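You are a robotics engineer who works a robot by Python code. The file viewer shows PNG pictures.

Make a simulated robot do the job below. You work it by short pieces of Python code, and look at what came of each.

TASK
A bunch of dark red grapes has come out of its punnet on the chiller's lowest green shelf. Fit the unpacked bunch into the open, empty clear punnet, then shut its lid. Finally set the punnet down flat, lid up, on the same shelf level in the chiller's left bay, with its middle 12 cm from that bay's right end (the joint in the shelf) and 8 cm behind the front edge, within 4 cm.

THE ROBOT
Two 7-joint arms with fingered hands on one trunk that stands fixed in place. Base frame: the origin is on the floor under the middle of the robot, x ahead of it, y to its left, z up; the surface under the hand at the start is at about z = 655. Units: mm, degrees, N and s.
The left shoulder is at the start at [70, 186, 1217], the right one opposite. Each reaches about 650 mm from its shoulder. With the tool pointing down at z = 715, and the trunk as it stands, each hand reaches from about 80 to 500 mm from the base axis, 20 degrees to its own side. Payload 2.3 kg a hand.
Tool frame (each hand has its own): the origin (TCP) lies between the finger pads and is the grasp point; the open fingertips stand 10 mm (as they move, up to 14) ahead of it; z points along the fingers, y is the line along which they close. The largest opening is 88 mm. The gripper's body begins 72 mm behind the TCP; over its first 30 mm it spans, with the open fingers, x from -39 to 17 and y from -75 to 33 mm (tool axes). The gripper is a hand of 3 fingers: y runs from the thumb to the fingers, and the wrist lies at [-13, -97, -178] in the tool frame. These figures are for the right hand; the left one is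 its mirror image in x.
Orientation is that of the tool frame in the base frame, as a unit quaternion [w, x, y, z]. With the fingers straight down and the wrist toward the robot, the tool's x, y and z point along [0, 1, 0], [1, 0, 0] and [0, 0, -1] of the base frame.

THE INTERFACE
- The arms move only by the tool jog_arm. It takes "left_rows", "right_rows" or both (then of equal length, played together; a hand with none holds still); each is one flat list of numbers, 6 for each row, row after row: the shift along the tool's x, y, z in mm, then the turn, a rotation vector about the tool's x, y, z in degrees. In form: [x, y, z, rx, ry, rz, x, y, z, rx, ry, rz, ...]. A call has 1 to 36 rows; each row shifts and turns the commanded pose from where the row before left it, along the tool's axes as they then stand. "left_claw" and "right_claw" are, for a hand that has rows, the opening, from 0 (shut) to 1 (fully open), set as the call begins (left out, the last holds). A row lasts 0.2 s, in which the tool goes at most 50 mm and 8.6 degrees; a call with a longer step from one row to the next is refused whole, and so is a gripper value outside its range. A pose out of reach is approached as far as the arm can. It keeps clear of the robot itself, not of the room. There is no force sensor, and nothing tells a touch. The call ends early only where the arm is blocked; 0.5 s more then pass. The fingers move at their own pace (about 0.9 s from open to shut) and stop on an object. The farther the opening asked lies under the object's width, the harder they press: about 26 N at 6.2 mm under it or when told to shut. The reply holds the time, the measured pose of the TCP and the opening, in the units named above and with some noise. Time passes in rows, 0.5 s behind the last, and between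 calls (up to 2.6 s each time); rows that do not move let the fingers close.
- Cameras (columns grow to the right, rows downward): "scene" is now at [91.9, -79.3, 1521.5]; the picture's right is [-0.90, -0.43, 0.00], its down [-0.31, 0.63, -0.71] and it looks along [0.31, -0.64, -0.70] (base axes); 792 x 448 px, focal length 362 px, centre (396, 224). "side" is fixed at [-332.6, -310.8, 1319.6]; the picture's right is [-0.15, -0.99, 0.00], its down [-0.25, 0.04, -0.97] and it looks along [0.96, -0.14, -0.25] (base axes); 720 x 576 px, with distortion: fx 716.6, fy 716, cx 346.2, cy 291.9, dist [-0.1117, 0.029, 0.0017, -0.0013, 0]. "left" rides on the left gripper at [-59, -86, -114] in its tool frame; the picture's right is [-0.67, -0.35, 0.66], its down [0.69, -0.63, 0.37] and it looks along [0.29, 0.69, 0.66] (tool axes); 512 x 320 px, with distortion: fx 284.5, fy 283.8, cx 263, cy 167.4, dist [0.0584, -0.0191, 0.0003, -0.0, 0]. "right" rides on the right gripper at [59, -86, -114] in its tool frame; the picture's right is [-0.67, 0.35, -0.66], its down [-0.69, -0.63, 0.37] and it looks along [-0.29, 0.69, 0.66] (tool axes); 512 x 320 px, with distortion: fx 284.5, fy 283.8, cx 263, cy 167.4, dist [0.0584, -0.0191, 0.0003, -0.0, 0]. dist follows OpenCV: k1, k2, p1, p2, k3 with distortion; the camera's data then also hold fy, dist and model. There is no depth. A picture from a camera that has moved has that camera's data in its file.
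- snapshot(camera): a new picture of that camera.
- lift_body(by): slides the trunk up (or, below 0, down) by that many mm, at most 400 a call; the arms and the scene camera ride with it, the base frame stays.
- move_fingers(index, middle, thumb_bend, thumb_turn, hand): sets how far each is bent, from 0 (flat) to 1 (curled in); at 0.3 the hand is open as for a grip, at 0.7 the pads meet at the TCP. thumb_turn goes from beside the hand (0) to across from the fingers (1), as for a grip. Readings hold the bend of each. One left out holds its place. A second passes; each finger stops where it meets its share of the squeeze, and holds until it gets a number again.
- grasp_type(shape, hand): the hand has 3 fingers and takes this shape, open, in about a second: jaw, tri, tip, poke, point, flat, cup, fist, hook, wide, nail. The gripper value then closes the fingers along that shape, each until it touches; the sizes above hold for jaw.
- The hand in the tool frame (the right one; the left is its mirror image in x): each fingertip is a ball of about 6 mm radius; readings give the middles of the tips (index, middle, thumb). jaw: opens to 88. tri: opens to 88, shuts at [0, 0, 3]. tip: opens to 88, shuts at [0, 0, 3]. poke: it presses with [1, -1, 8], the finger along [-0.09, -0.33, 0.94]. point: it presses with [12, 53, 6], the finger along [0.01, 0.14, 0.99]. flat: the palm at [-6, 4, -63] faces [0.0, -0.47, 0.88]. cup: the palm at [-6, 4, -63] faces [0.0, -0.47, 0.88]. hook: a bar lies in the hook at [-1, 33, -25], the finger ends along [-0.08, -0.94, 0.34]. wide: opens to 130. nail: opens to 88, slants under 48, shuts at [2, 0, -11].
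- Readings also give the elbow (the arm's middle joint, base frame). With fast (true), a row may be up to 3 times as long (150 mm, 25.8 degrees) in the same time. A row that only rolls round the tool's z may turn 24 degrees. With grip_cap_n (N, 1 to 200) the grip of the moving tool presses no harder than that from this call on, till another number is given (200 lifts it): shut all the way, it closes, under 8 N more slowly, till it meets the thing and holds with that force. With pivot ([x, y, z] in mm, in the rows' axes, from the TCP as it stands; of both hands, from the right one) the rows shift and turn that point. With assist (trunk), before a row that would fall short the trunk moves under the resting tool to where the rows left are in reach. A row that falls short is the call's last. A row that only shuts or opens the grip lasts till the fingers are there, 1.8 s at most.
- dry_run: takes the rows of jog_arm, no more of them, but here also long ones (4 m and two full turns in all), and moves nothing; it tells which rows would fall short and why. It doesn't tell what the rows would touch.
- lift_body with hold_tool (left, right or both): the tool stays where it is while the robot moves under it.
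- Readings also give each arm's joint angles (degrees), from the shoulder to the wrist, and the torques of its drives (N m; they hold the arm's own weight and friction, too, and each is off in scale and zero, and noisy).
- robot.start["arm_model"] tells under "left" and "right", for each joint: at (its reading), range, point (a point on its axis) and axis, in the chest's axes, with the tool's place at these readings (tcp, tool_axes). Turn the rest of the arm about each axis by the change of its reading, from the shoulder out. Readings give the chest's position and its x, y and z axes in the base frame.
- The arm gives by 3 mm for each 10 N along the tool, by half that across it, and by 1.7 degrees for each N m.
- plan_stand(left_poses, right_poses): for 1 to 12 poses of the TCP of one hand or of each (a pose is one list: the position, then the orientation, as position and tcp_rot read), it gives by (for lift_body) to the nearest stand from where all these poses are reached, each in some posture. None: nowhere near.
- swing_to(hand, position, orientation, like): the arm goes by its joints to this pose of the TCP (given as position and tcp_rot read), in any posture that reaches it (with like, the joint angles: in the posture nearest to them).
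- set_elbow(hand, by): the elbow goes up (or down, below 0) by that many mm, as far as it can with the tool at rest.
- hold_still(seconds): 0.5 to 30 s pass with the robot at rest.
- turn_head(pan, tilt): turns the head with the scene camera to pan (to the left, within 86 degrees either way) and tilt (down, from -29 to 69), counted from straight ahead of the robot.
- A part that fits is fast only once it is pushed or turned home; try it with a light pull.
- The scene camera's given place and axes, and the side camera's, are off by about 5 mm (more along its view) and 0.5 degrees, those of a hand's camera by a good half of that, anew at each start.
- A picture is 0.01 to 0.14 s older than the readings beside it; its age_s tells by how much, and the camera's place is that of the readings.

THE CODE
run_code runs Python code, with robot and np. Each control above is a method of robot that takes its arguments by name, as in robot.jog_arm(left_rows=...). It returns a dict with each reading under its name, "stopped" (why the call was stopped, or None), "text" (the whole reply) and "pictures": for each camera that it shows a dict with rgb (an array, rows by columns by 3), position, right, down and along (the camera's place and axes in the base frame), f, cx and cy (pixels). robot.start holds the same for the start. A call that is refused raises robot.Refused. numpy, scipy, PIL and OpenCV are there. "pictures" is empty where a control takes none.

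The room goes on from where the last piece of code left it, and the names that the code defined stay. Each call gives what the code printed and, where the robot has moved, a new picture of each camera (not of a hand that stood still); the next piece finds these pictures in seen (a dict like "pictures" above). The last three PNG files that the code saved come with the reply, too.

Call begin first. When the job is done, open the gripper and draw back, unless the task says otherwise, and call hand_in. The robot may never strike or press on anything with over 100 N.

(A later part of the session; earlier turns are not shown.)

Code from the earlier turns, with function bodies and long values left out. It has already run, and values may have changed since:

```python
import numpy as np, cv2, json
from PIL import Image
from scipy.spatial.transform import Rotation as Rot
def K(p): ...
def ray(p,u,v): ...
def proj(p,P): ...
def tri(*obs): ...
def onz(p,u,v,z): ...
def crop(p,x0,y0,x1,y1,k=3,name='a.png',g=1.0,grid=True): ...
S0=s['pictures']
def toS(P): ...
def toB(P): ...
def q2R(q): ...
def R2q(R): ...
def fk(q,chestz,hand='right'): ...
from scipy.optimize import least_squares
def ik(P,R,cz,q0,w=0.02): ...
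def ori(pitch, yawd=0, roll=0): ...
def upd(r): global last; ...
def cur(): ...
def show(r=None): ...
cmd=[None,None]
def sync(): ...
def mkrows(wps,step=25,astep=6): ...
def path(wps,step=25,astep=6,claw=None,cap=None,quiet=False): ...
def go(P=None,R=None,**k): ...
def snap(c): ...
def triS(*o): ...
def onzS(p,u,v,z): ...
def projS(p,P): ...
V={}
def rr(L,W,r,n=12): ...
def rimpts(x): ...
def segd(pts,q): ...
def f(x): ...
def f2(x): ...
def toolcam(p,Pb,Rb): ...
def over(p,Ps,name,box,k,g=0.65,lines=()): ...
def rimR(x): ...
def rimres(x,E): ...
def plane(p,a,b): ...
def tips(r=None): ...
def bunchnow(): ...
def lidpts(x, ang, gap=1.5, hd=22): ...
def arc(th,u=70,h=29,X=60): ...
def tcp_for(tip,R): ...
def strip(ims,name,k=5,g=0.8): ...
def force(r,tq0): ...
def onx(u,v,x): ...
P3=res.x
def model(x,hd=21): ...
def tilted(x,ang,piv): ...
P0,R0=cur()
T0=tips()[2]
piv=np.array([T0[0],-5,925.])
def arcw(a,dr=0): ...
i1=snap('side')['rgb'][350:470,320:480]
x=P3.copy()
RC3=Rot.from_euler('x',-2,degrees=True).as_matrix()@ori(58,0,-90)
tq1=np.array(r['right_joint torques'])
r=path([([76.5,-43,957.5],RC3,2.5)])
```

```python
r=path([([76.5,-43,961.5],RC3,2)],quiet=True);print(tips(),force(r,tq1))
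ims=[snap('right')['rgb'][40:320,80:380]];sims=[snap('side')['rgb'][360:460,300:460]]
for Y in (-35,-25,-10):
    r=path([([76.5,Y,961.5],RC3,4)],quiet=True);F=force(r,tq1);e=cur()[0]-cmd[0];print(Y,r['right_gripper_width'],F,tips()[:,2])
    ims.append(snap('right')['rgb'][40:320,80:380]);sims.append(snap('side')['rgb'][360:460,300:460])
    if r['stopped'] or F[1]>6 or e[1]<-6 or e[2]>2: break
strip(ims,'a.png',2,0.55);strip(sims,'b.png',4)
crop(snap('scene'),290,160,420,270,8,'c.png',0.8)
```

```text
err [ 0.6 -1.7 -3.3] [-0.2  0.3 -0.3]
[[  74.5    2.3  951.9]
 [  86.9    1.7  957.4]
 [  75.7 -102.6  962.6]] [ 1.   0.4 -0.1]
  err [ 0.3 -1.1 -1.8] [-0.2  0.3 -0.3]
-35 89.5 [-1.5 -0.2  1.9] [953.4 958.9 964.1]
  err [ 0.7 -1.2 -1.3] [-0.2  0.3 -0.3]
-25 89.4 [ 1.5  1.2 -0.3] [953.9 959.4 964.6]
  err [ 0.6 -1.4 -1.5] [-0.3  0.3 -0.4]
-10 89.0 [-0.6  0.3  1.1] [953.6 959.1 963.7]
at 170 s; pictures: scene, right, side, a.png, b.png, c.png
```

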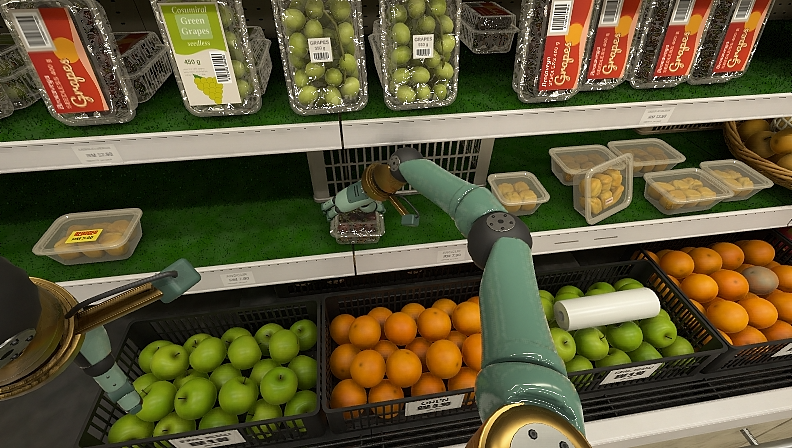

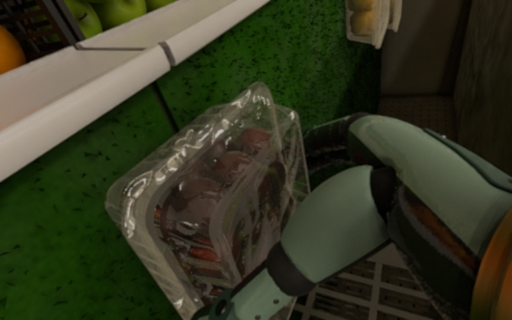

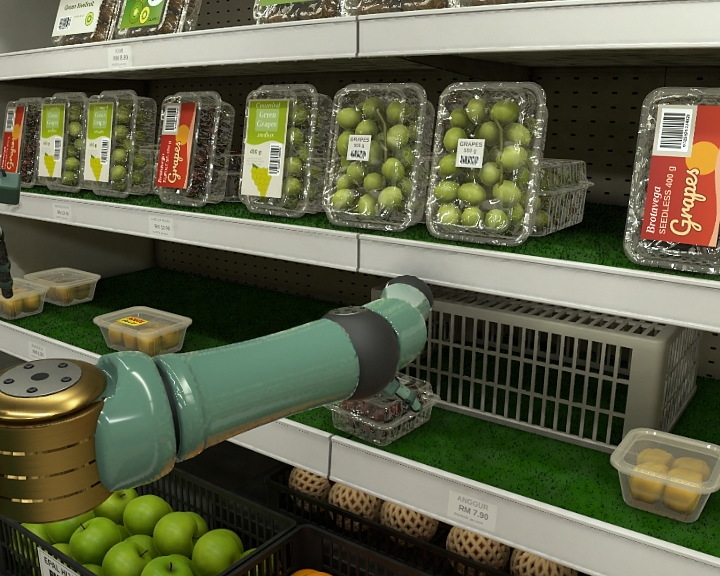

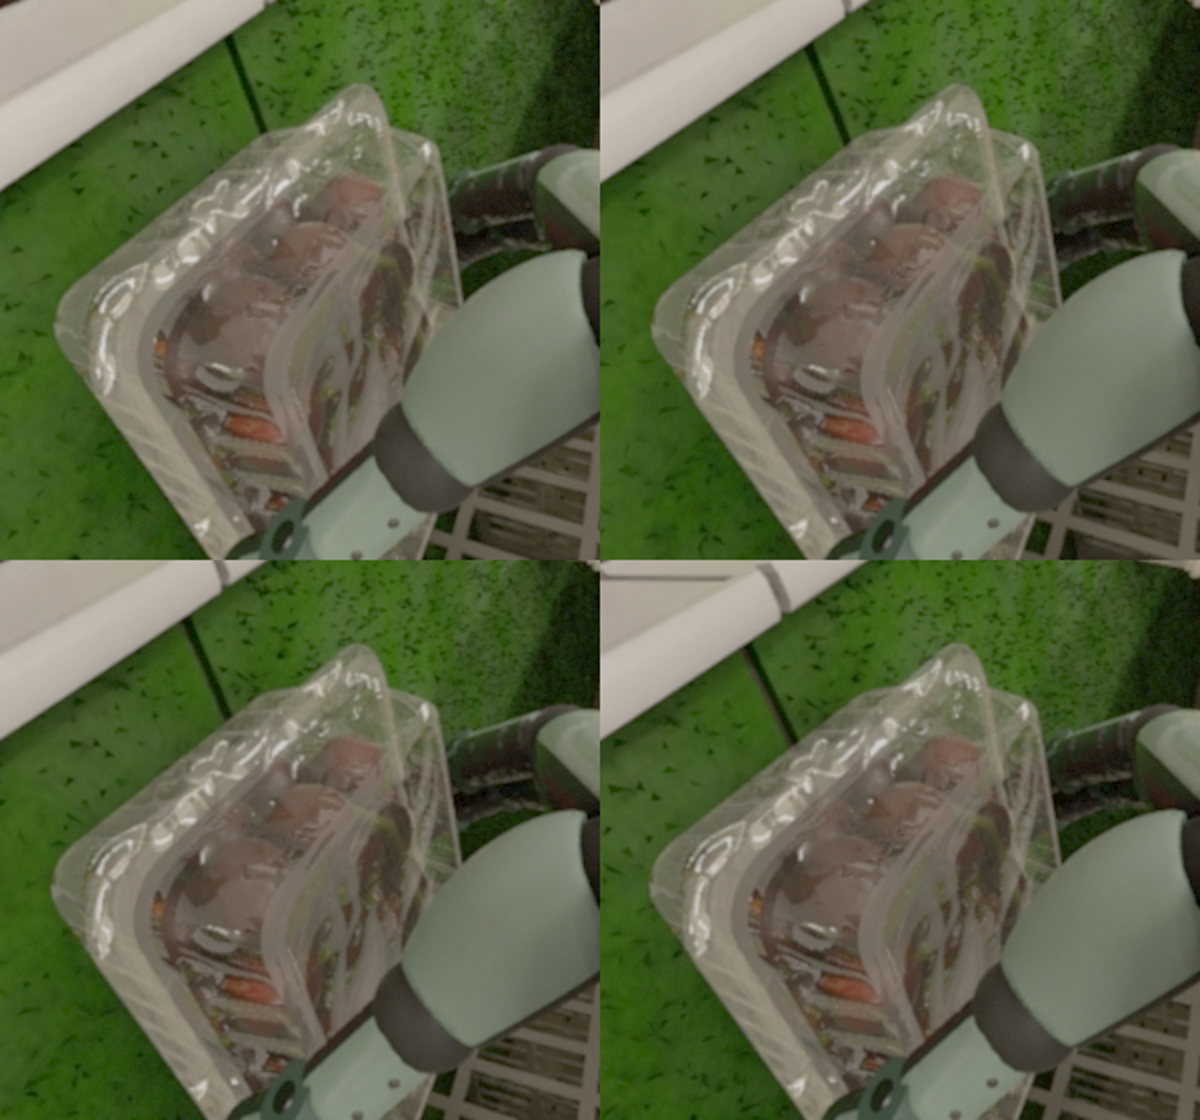

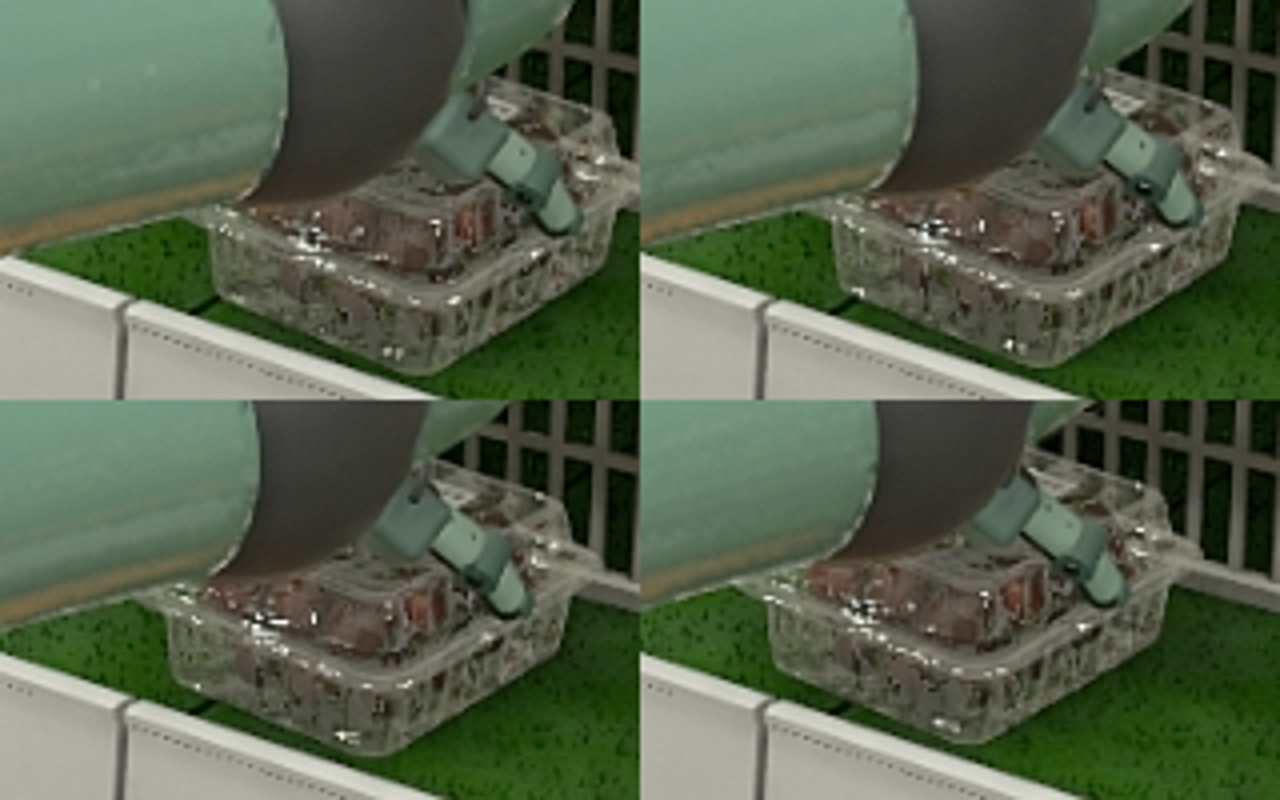

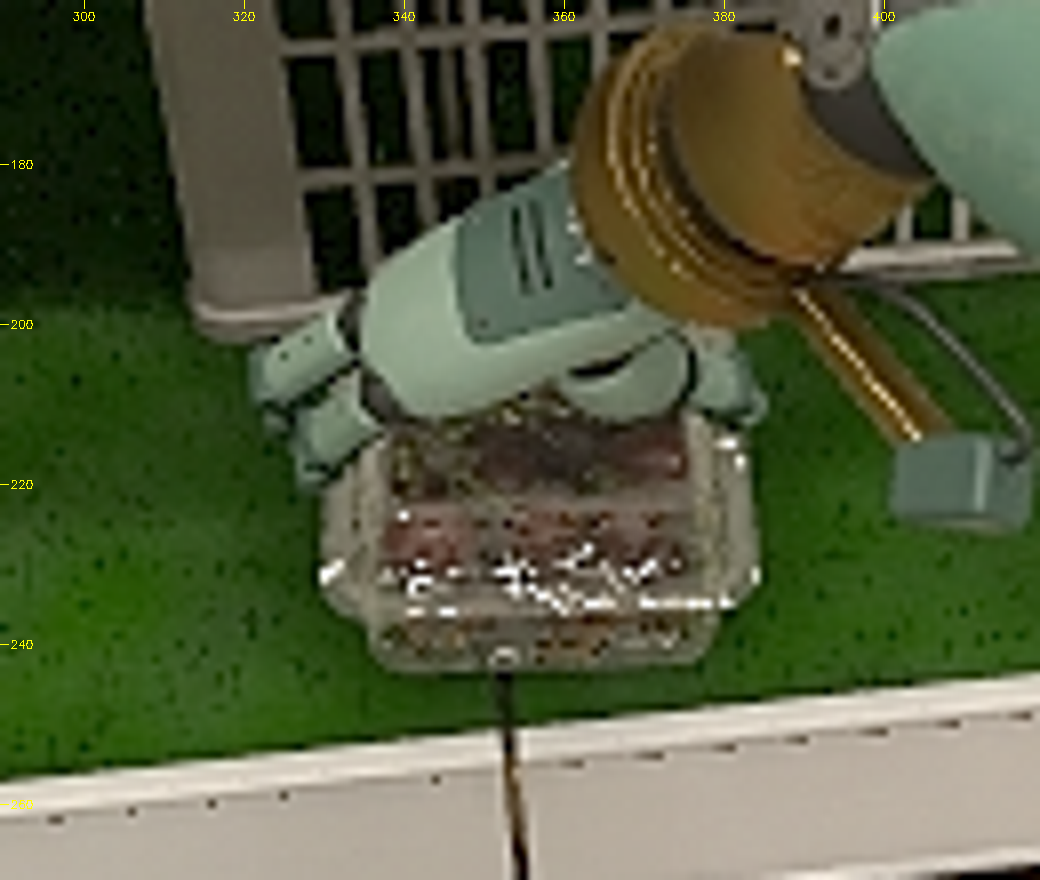

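```python
Rof=lambda yw: Rot.from_euler('z',yw,degrees=True).as_matrix()@RC3
rows,_,_=mkrows([([76,123,961.5],Rof(-3)),([76,123,955],Rof(-3))])
t=robot.dry_run(right_rows=[float(x) for x in np.concatenate(rows)])['text'];print(t)
ims=[];sims=[]
for Y in (10,28,44,64,84,104,123):
    if 'every row' not in t and Y>70: break
    r=path([([76.3,Y,961.5],Rof(-3*(Y+10)/133),5)],quiet=True);F=force(r,tq1);e=cur()[0]-cmd[0];print(Y,r['right_gripper_width'],F,tips()[:,2],r['right_joint angles'][3])
    ims.append(snap('right')['rgb'][40:320,80:380])
    if r['stopped'] or F[1]>6 or e[1]<-6 or e[2]>2.5 or r['right_gripper_width']<84: break
strip(ims[-4:],'a.png',2,0.55)
crop(snap('side'),240,330,420,460,6,'b.png',0.8)
crop(snap('scene'),240,160,400,290,7,'c.png',0.8)
```

```text
right hand would fall short: row 6 (row 6: the arm is stretched; short by 7.0 mm and 0.0 degrees; no clear posture reaches the last pose from here; it does with the tool turned by [-23.0, -20.0, 1.0] degrees about the base axes; with assist the robot looks for a place from which the rows are in reach)
right fingertips at the last pose, as now bent (base frame): [[631.0, -351.0, 947.0], [639.0, -360.0, 953.0], [553.0, -420.0, 956.0]]
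  err [ 2.  -0.5 -1.8] [-0.3  0.3  0.1]
10 88.9 [-1.1 -0.4  1.7] [953.3 958.8 963.4] 47.3
  err [ 0.6 -0.8 -2.1] [-0.2  0.2 -0. ]
28 88.9 [-1.6 -0.8  2.2] [953.1 958.6 963.4] 46.6
  err [ 1.5 -1.  -3.8] [-0.5  0.1 -0. ]
44 88.9 [-1.6 -0.7  2.3] [951.1 956.7 962.1] 44.7
  err [ 2.  -0.8 -3.3] [-0.4  0.2 -0.1]
64 88.7 [-1.  -0.9  2.8] [951.7 957.2 962.5] 40.8
at 175 s; pictures: scene, right, side, a.png, b.png, c.png
```

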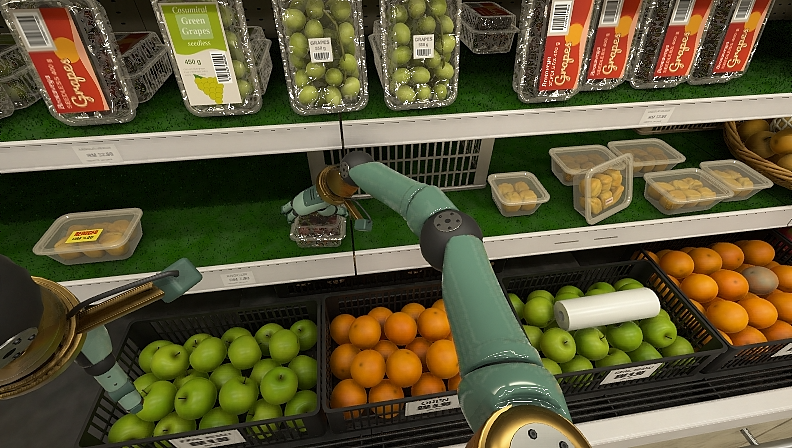

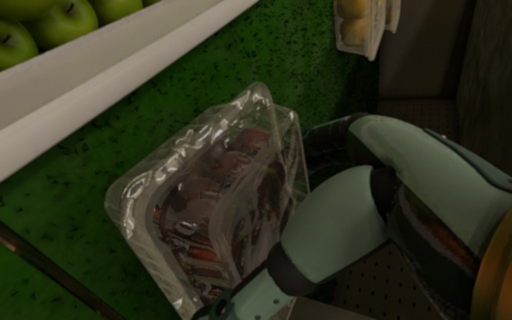

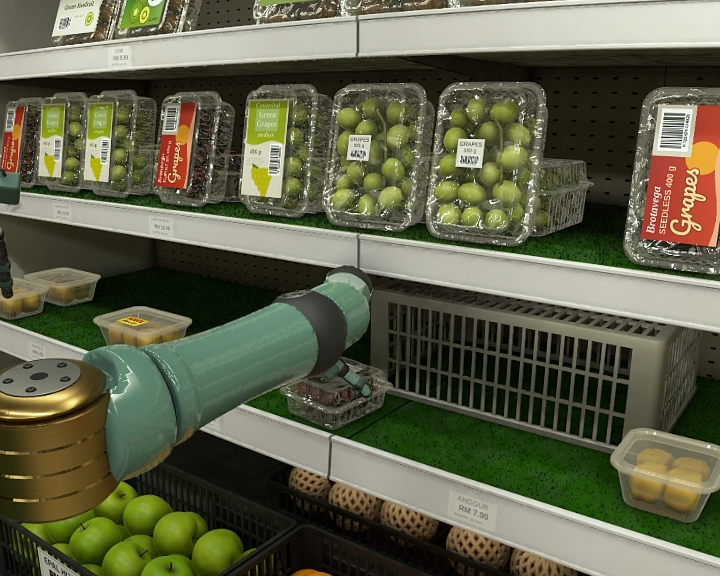

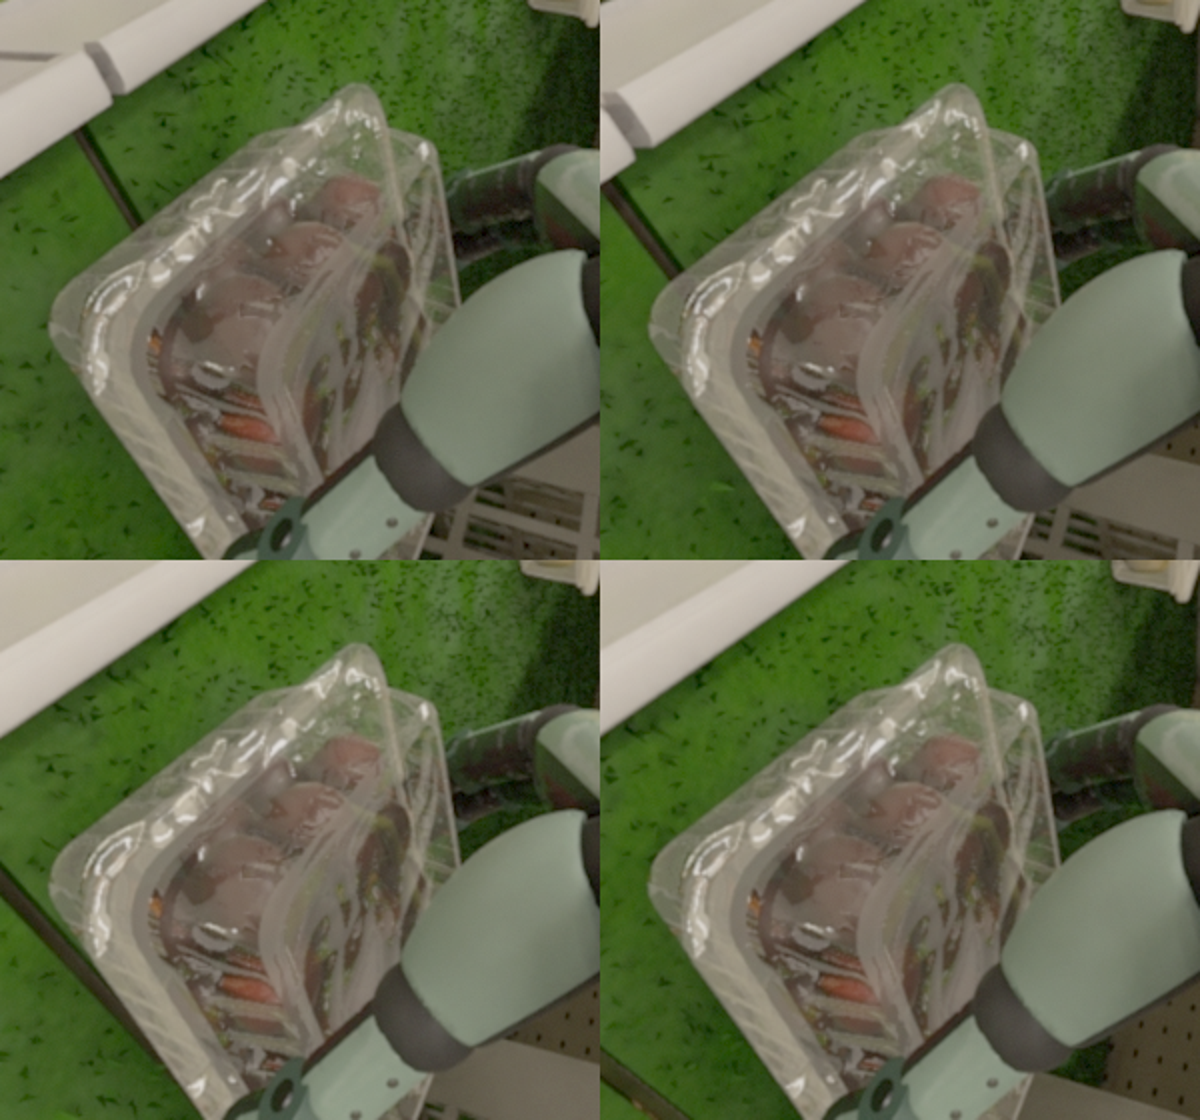

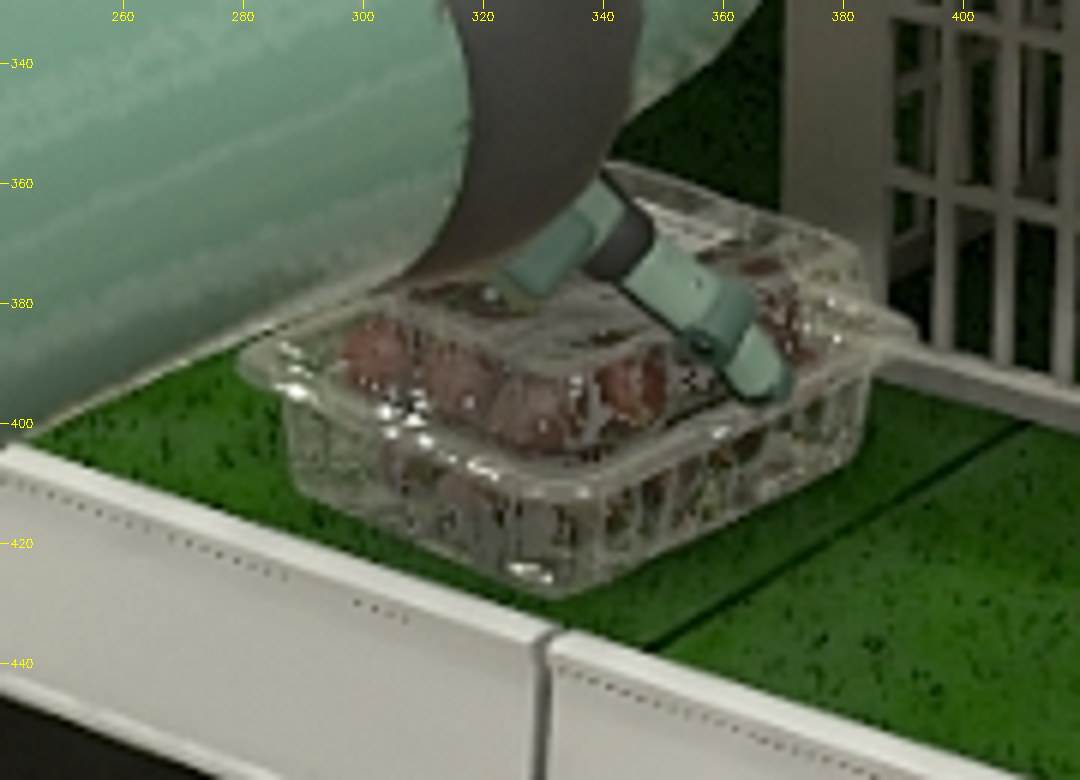

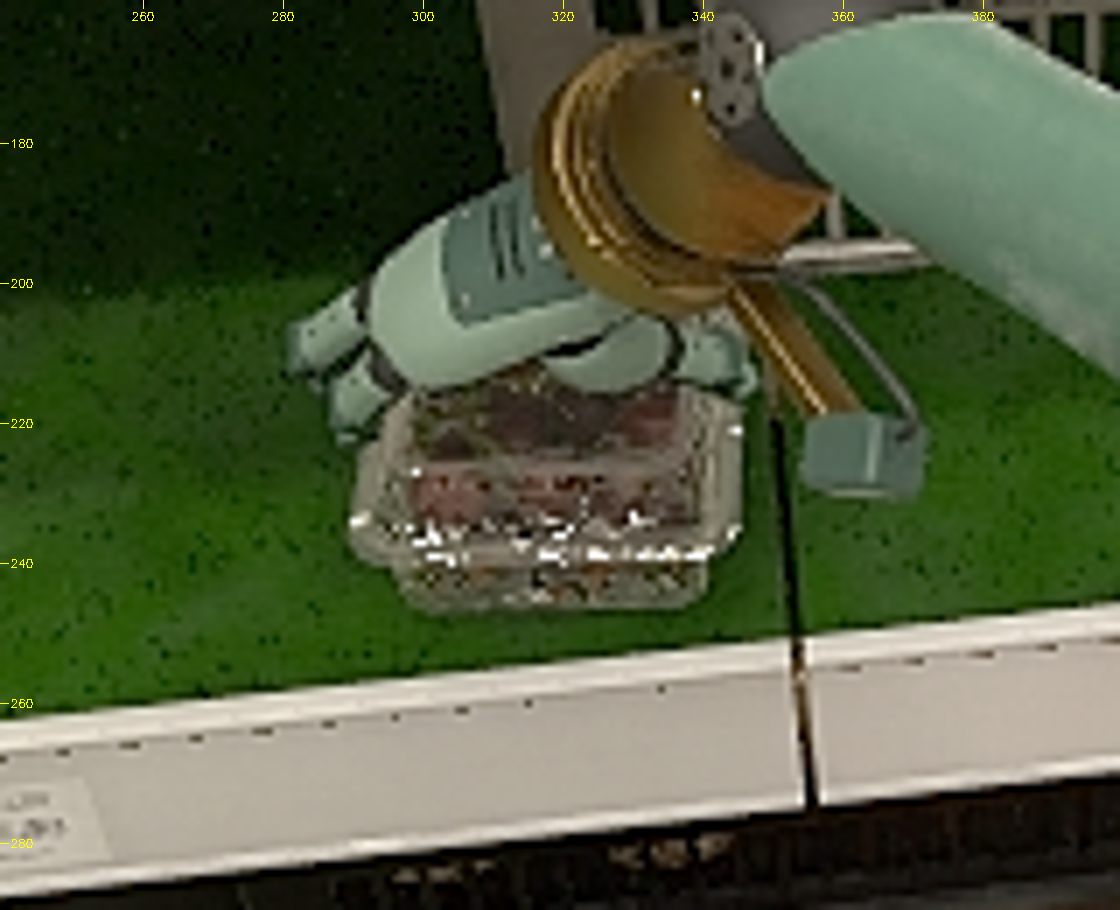

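```python
best=None
for X,Y,yw in ((73,121,-6),(73,121,-9),(72,120,-12),(71,116,-12)):
    rows,_,_=mkrows([([X,Y,961.5],Rof(yw)),([X,Y,955],Rof(yw))],step=10)
    t=robot.dry_run(right_rows=[float(x) for x in np.concatenate(rows)])['text'];print(X,Y,yw,t.split('\n')[0][:120])
    if 'every row' in t: best=(X,Y,yw);break
if best:
    X,Y,yw=best;Pa=cmd[0].copy();ims=[]
    for f_ in (1/3,2/3,1):
        r=path([(Pa+(np.array([X,Y,961.5])-Pa)*f_,Rof(-1.7+(yw+1.7)*f_),5)],quiet=True);F=force(r,tq1);e=cur()[0]-cmd[0];print(cur()[0],r['right_gripper_width'],F,tips()[:,2],r['right_joint angles'][3])
        ims.append(snap('right')['rgb'][40:320,80:380])
        if r['stopped'] or e[1]<-6 or e[2]>2.5 or r['right_gripper_width']<84: break
    strip(ims,'a.png',2,0.55)
    crop(snap('scene'),230,160,390,290,7,'c.png',0.8)
```

```text
73 121 -6 every row is in reach
  err [ 2.6 -1.  -1.1] [-0.1  0.3 -0.3]
[ 77.8  82.  960.4] 88.7 [0.5 0.6 1.7] [954.1 959.6 964.4] 39.1
  err [ 1.6 -0.1 -1.8] [-0.1  0.5 -0. ]
[ 75.7 101.9 959.7] 88.7 [-0.1  0.1  2.2] [953.4 958.9 963.7] 33.9
  err [ 1.4 -1.6 -2.3] [-0.1 -0.1 -0.3]
[ 74.4 119.4 959.2] 88.7 [-4.3 -4.8  3.5] [952.9 958.5 962.4] 32.9
at 179 s; pictures: scene, right, side, a.png, c.png
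```

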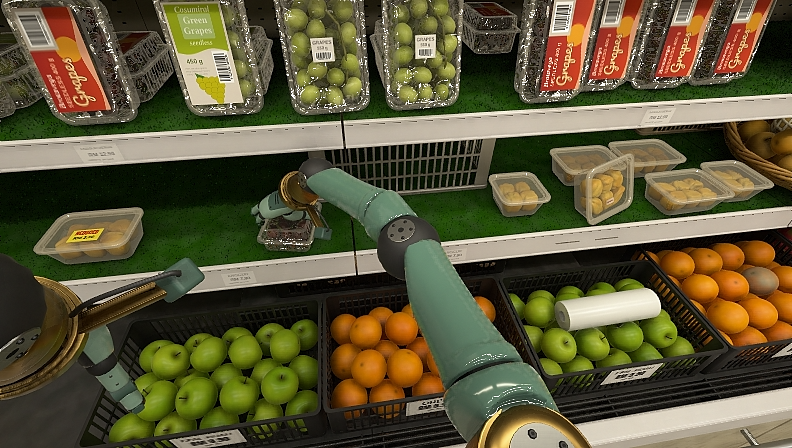

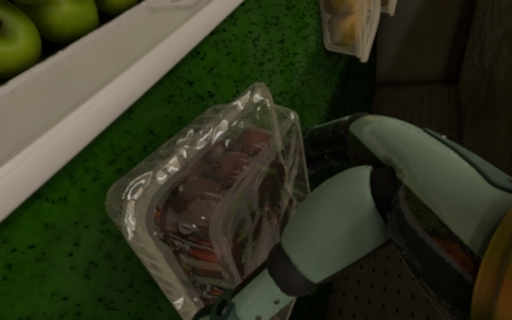

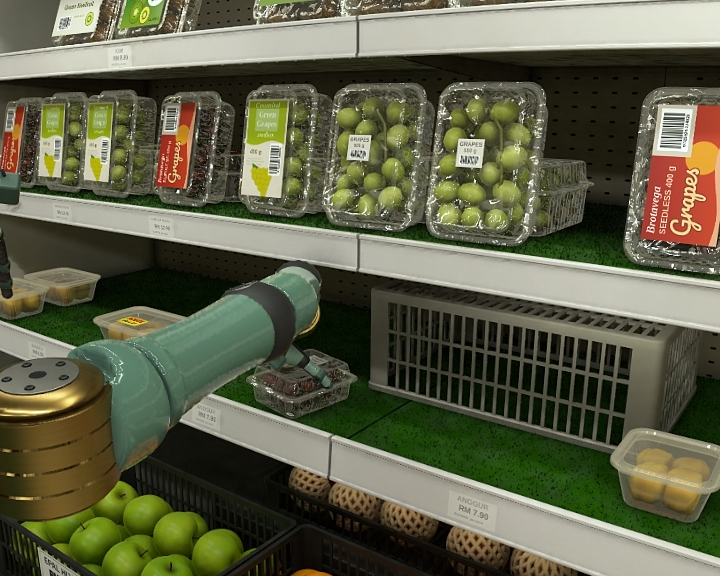

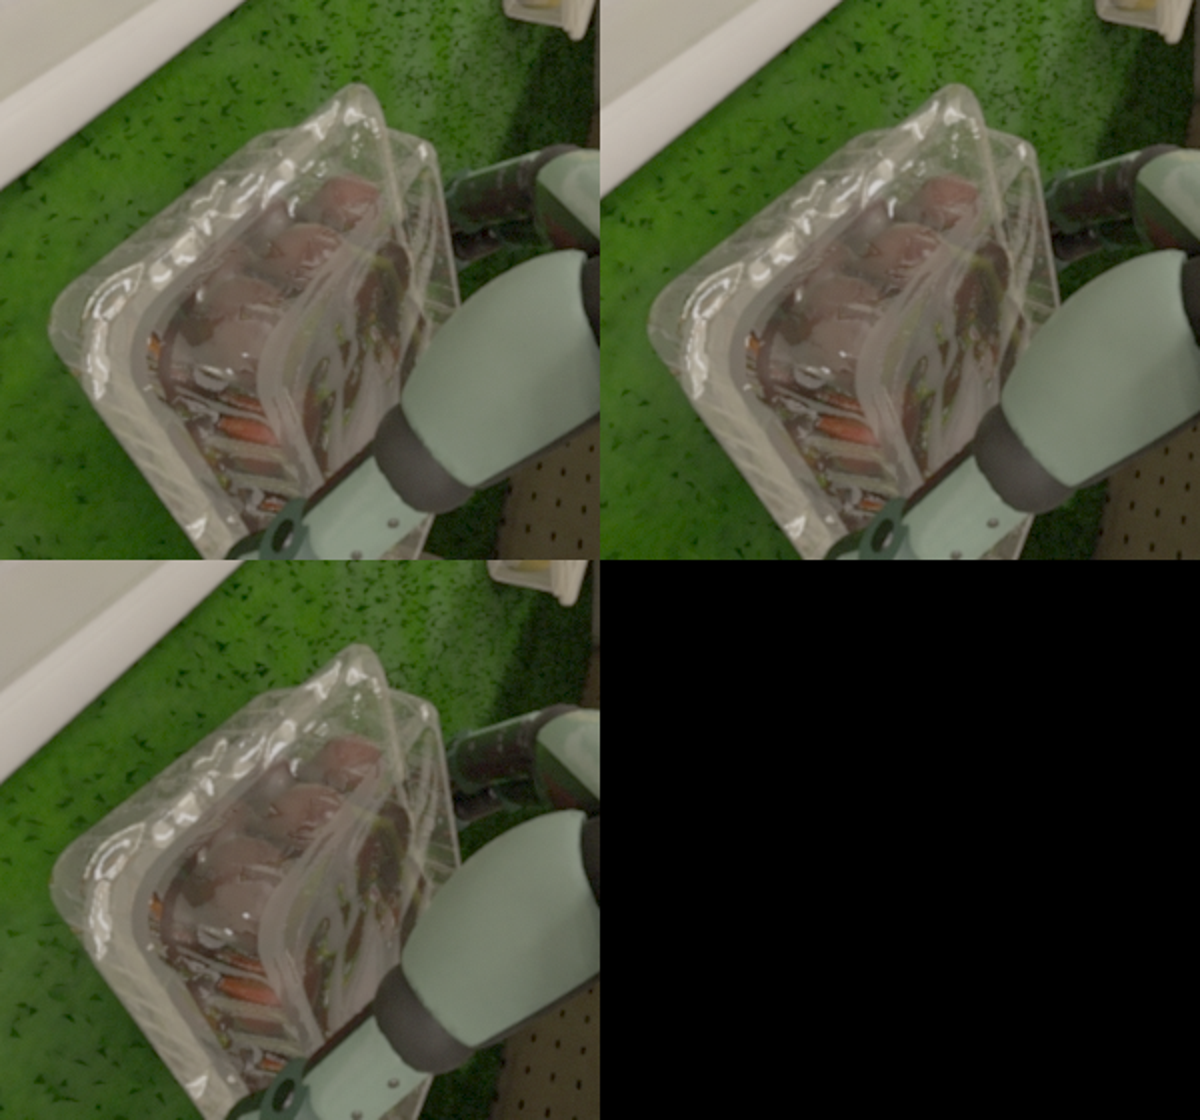

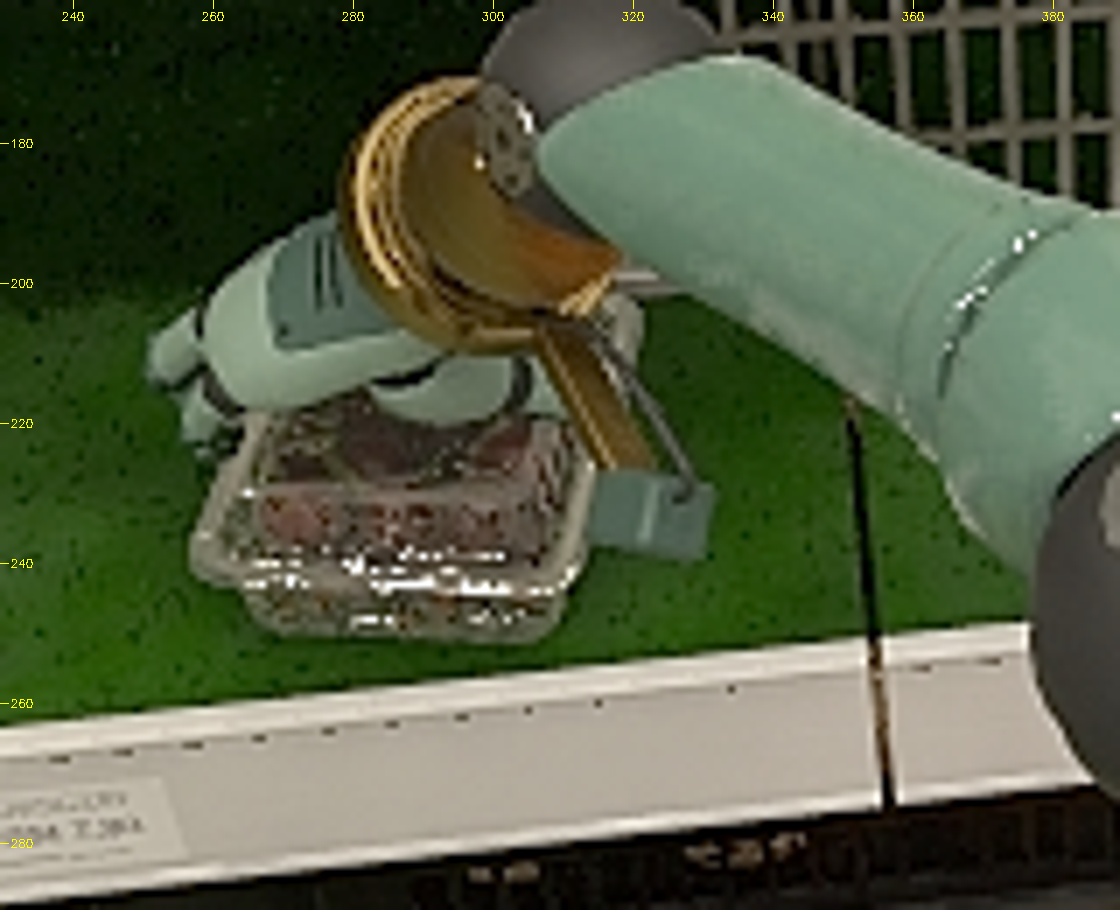

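```python
r=path([([73,121,955.5],Rof(-6),2)]);print(force(r,tq1))
r=upd(robot.jog_arm(right_rows=[0]*6,right_claw=1.0));show()
r=upd(robot.hold_still(seconds=0.5));print(r['right_gripper_width'],tips())
r=path([([68,119,975],Rof(-6),5),([50,120,995],ori(54,-6,-90),8),([-20,120,1025],ori(52,-4,-90),15)])
r=upd(robot.hold_still(seconds=1))
V['r31']=snap('right');V['s31']=snap('side');V['sc31']=snap('scene')
crop(V['r31'],30,100,330,320,4,'a.png',0.55)
crop(V['s31'],220,320,420,460,6,'b.png',0.8)
```

```text
t 180.0 stop None S [ 74.1 120.2 958.1] z [0.52, -0.09, -0.85] y [0.11, 0.99, -0.04] w 88.8 bend [0.34, 0.32, 0.07, 0.99]
  q [94.2, 38.7, 68.9, 30.4, -59.9, -39.1, -65.6] tq [0.84, 0.23, -0.21, -0.64, 0.12, -1.36, 0.13] elbow [-208.3  -69.8 1140.4] cz 1131.6
  err [ 1.1 -0.8  2.6] [-0.3  0.  -0.6]
[-6.4 -6.  -2.1]
t 181.9 stop None S [ 75.3 118.9 953.4] z [0.52, -0.09, -0.85] y [0.11, 0.99, -0.04] w 129.9 bend [0.13, 0.15, 0.0, 1.0]
  q [93.4, 38.5, 69.7, 29.7, -59.1, -39.0, -66.9] tq [4.6, -0.64, 1.7, -1.25, 0.11, 0.39, 0.0] elbow [-204.6  -66.7 1133.7] cz 1132.1
129.7 [[ 72.7 190.8 958. ]
 [ 85.5 190.1 965.2]
 [ 60.8  49.2 966.4]]
t 186.4 stop None S [ -18.1  119.3 1023.1] z [0.61, -0.04, -0.79] y [0.08, 1.0, 0.0] w 129.7 bend [0.13, 0.15, 0.0, 1.0]
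  q [129.5, 57.3, 44.6, 92.8, -104.2, -35.5, -7.3] tq [3.32, -1.99, 3.29, -1.17, -0.05, 0.54, -0.02] elbow [-217.8 -162.  1206.7] cz 1129.9
  err [ 1.9 -0.7 -1.9] [ 0.3  0.3 -0.4]
at 187 s; pictures: scene, right, side, a.png, b.png
```

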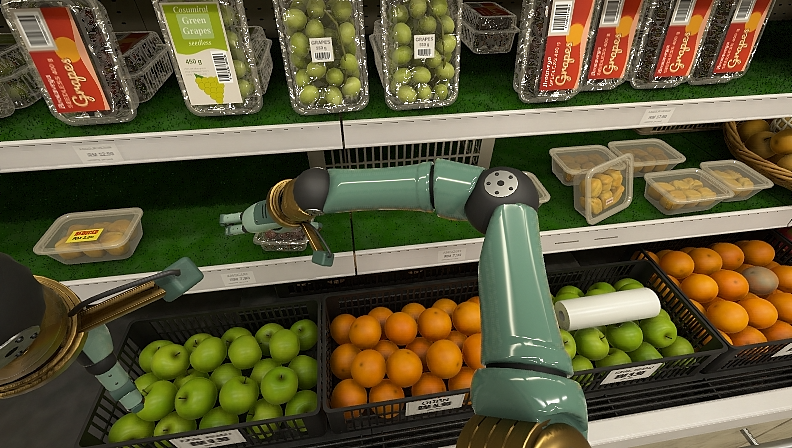

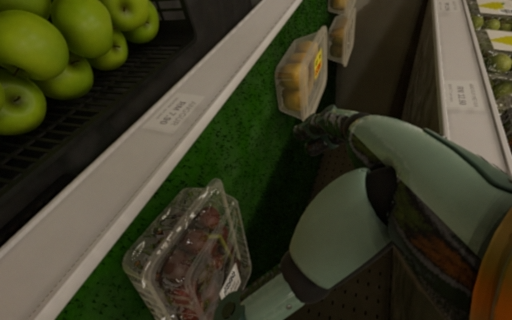

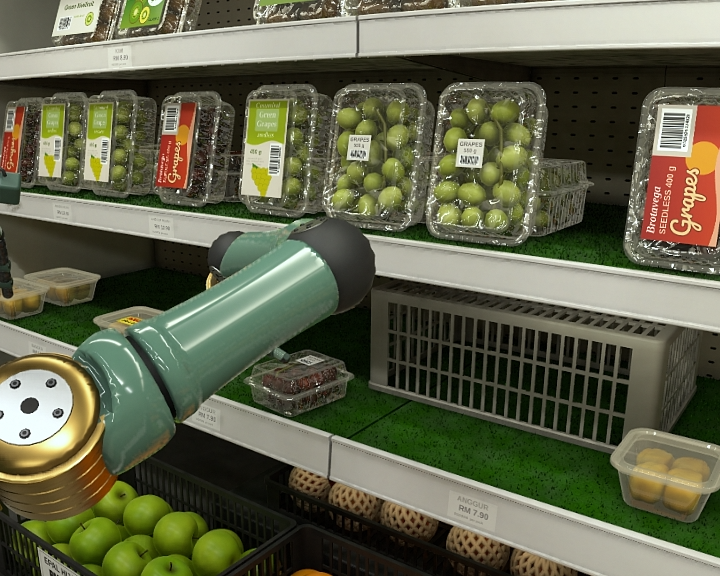

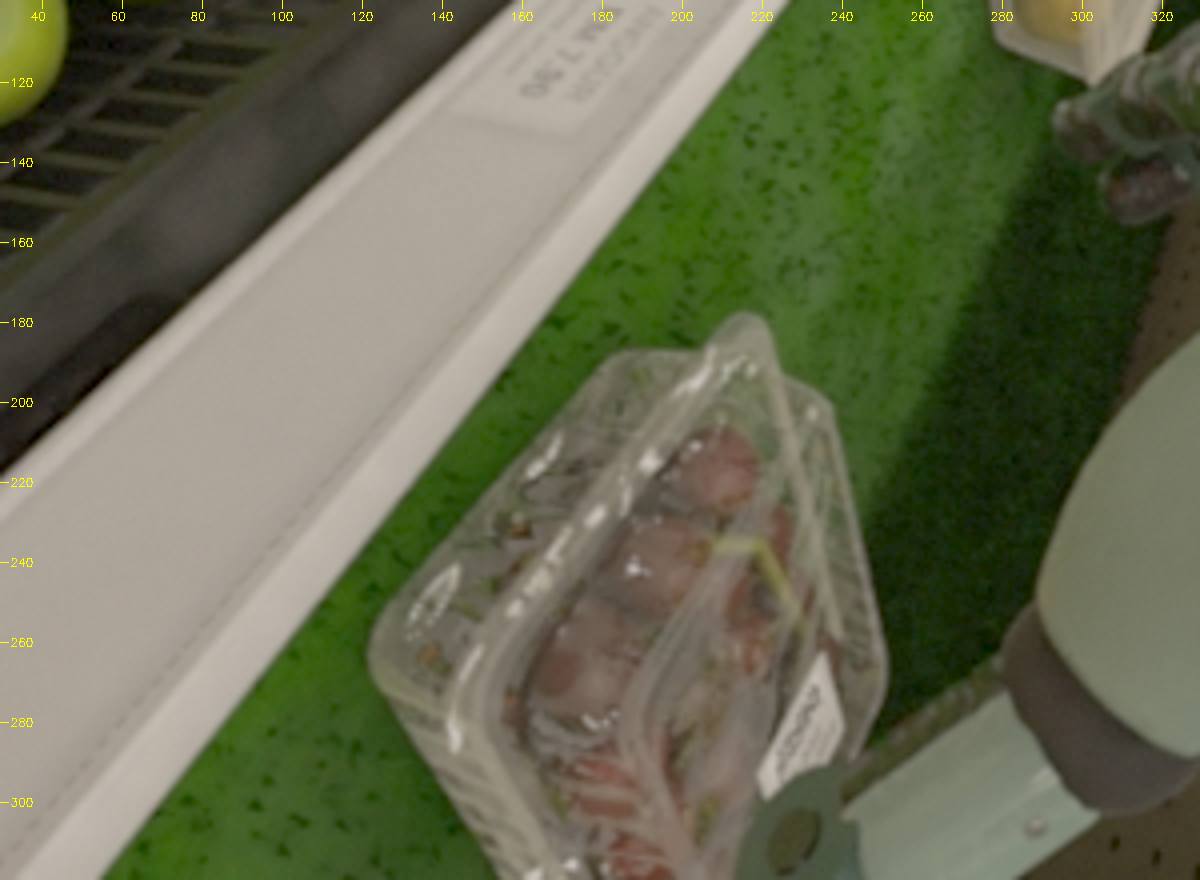

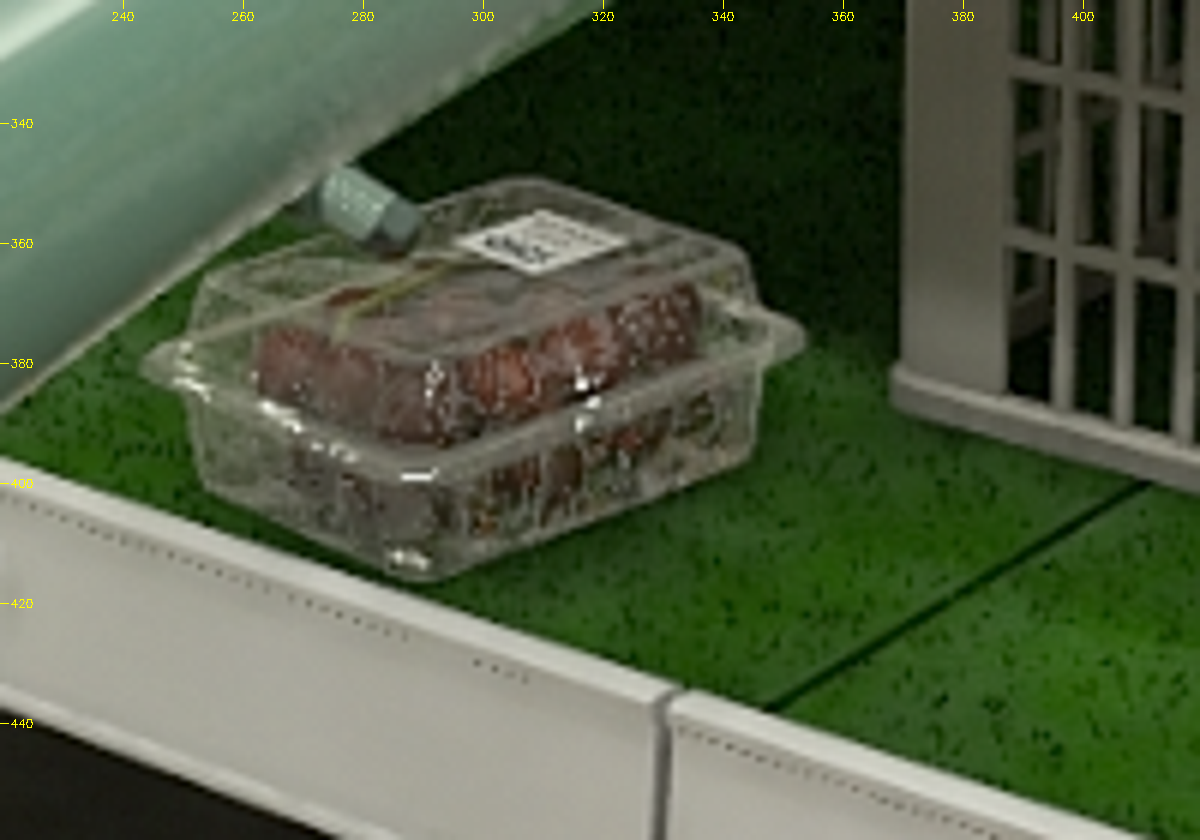

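```python
r=path([([-50,60,1045],ori(50,-2,-90),20),([-60,-130,1060],ori(50,0,-90),25)])
r=upd(robot.hold_still(seconds=2))
V['s32']=snap('side');V['sc32']=snap('scene')
lab,e=triS((V['r31'],231,281),(V['s31'],309.5,359.8));print('label',lab,e)
E5=[(V['r31'],[(216,177),(222,185),(207,186),(180,217),(155,250),(141,275),(142,290),(160,318)]),
(V['s31'],[(243,380.5),(250,376),(265,390),(285,399),(293,399.5),(320,389),(350,378.5),(354,375.5),(348,371)])]
def f5(y): return rimres(np.array([y[0],y[1],957,y[2],0,123,101.5,14]),E5)
res=least_squares(f5,[74,115,-8],loss='soft_l1');print(res.x,res.fun)
xf=np.array([res.x[0],res.x[1],957,res.x[2],0,123,101.5,14])
sc=V['sc32']
over(sc,[xf[:3]],'a.png',(220,170,390,300),7,0.8,lines=model(xf)[:1])
over(V['s31'],[xf[:3]],'b.png',(220,320,420,460),5,0.8,lines=model(xf))
print('joint on mat',onzS(sc,352.5,240,925),onzS(V['s31'],372,423,925),'rail top front',onzS(sc,355,254,934),onzS(V['s31'],331,437.5,934),onzS(V['s31'],260,413.5,934))
Image.fromarray(np.hstack([S0['side']['rgb'],V['s32']['rgb']])).save('c.png')
```

```text
t 190.3 stop None S [ -60.6 -129.8 1061. ] z [0.64, 0.0, -0.77] y [-0.0, 1.0, 0.0] w 129.7 bend [0.13, 0.15, 0.0, 1.0]
  q [148.0, 116.4, 77.8, 109.0, -91.8, -84.4, -63.8] tq [0.39, -3.62, 2.09, -0.18, 0.0, 0.68, -0.02] elbow [-304.9 -294.9 1058.2] cz 1128.9
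  err [-0.6  0.2  1. ] [0.2 0.2 0. ]
label [114.8 133.1 968.4] [0.5, 0.5]
[ 74.8 123.   -9.3] [ 2.8  3.  -0.2  1.3 -1.2 -1.2 -0.1 -1.4  1.2 -3.4  0.   4.1  7.1  3.9  3.8  4.1  3.5]
joint on mat [ 37.6  -3.4 925. ] [ 71.3  -7.6 925. ] rail top front [-10.   -6.3 934. ] [ -7.8  -3.  934. ] [ -9.2 113.4 934. ]
at 192 s; pictures: scene, right, side, a.png, b.png, c.png
```

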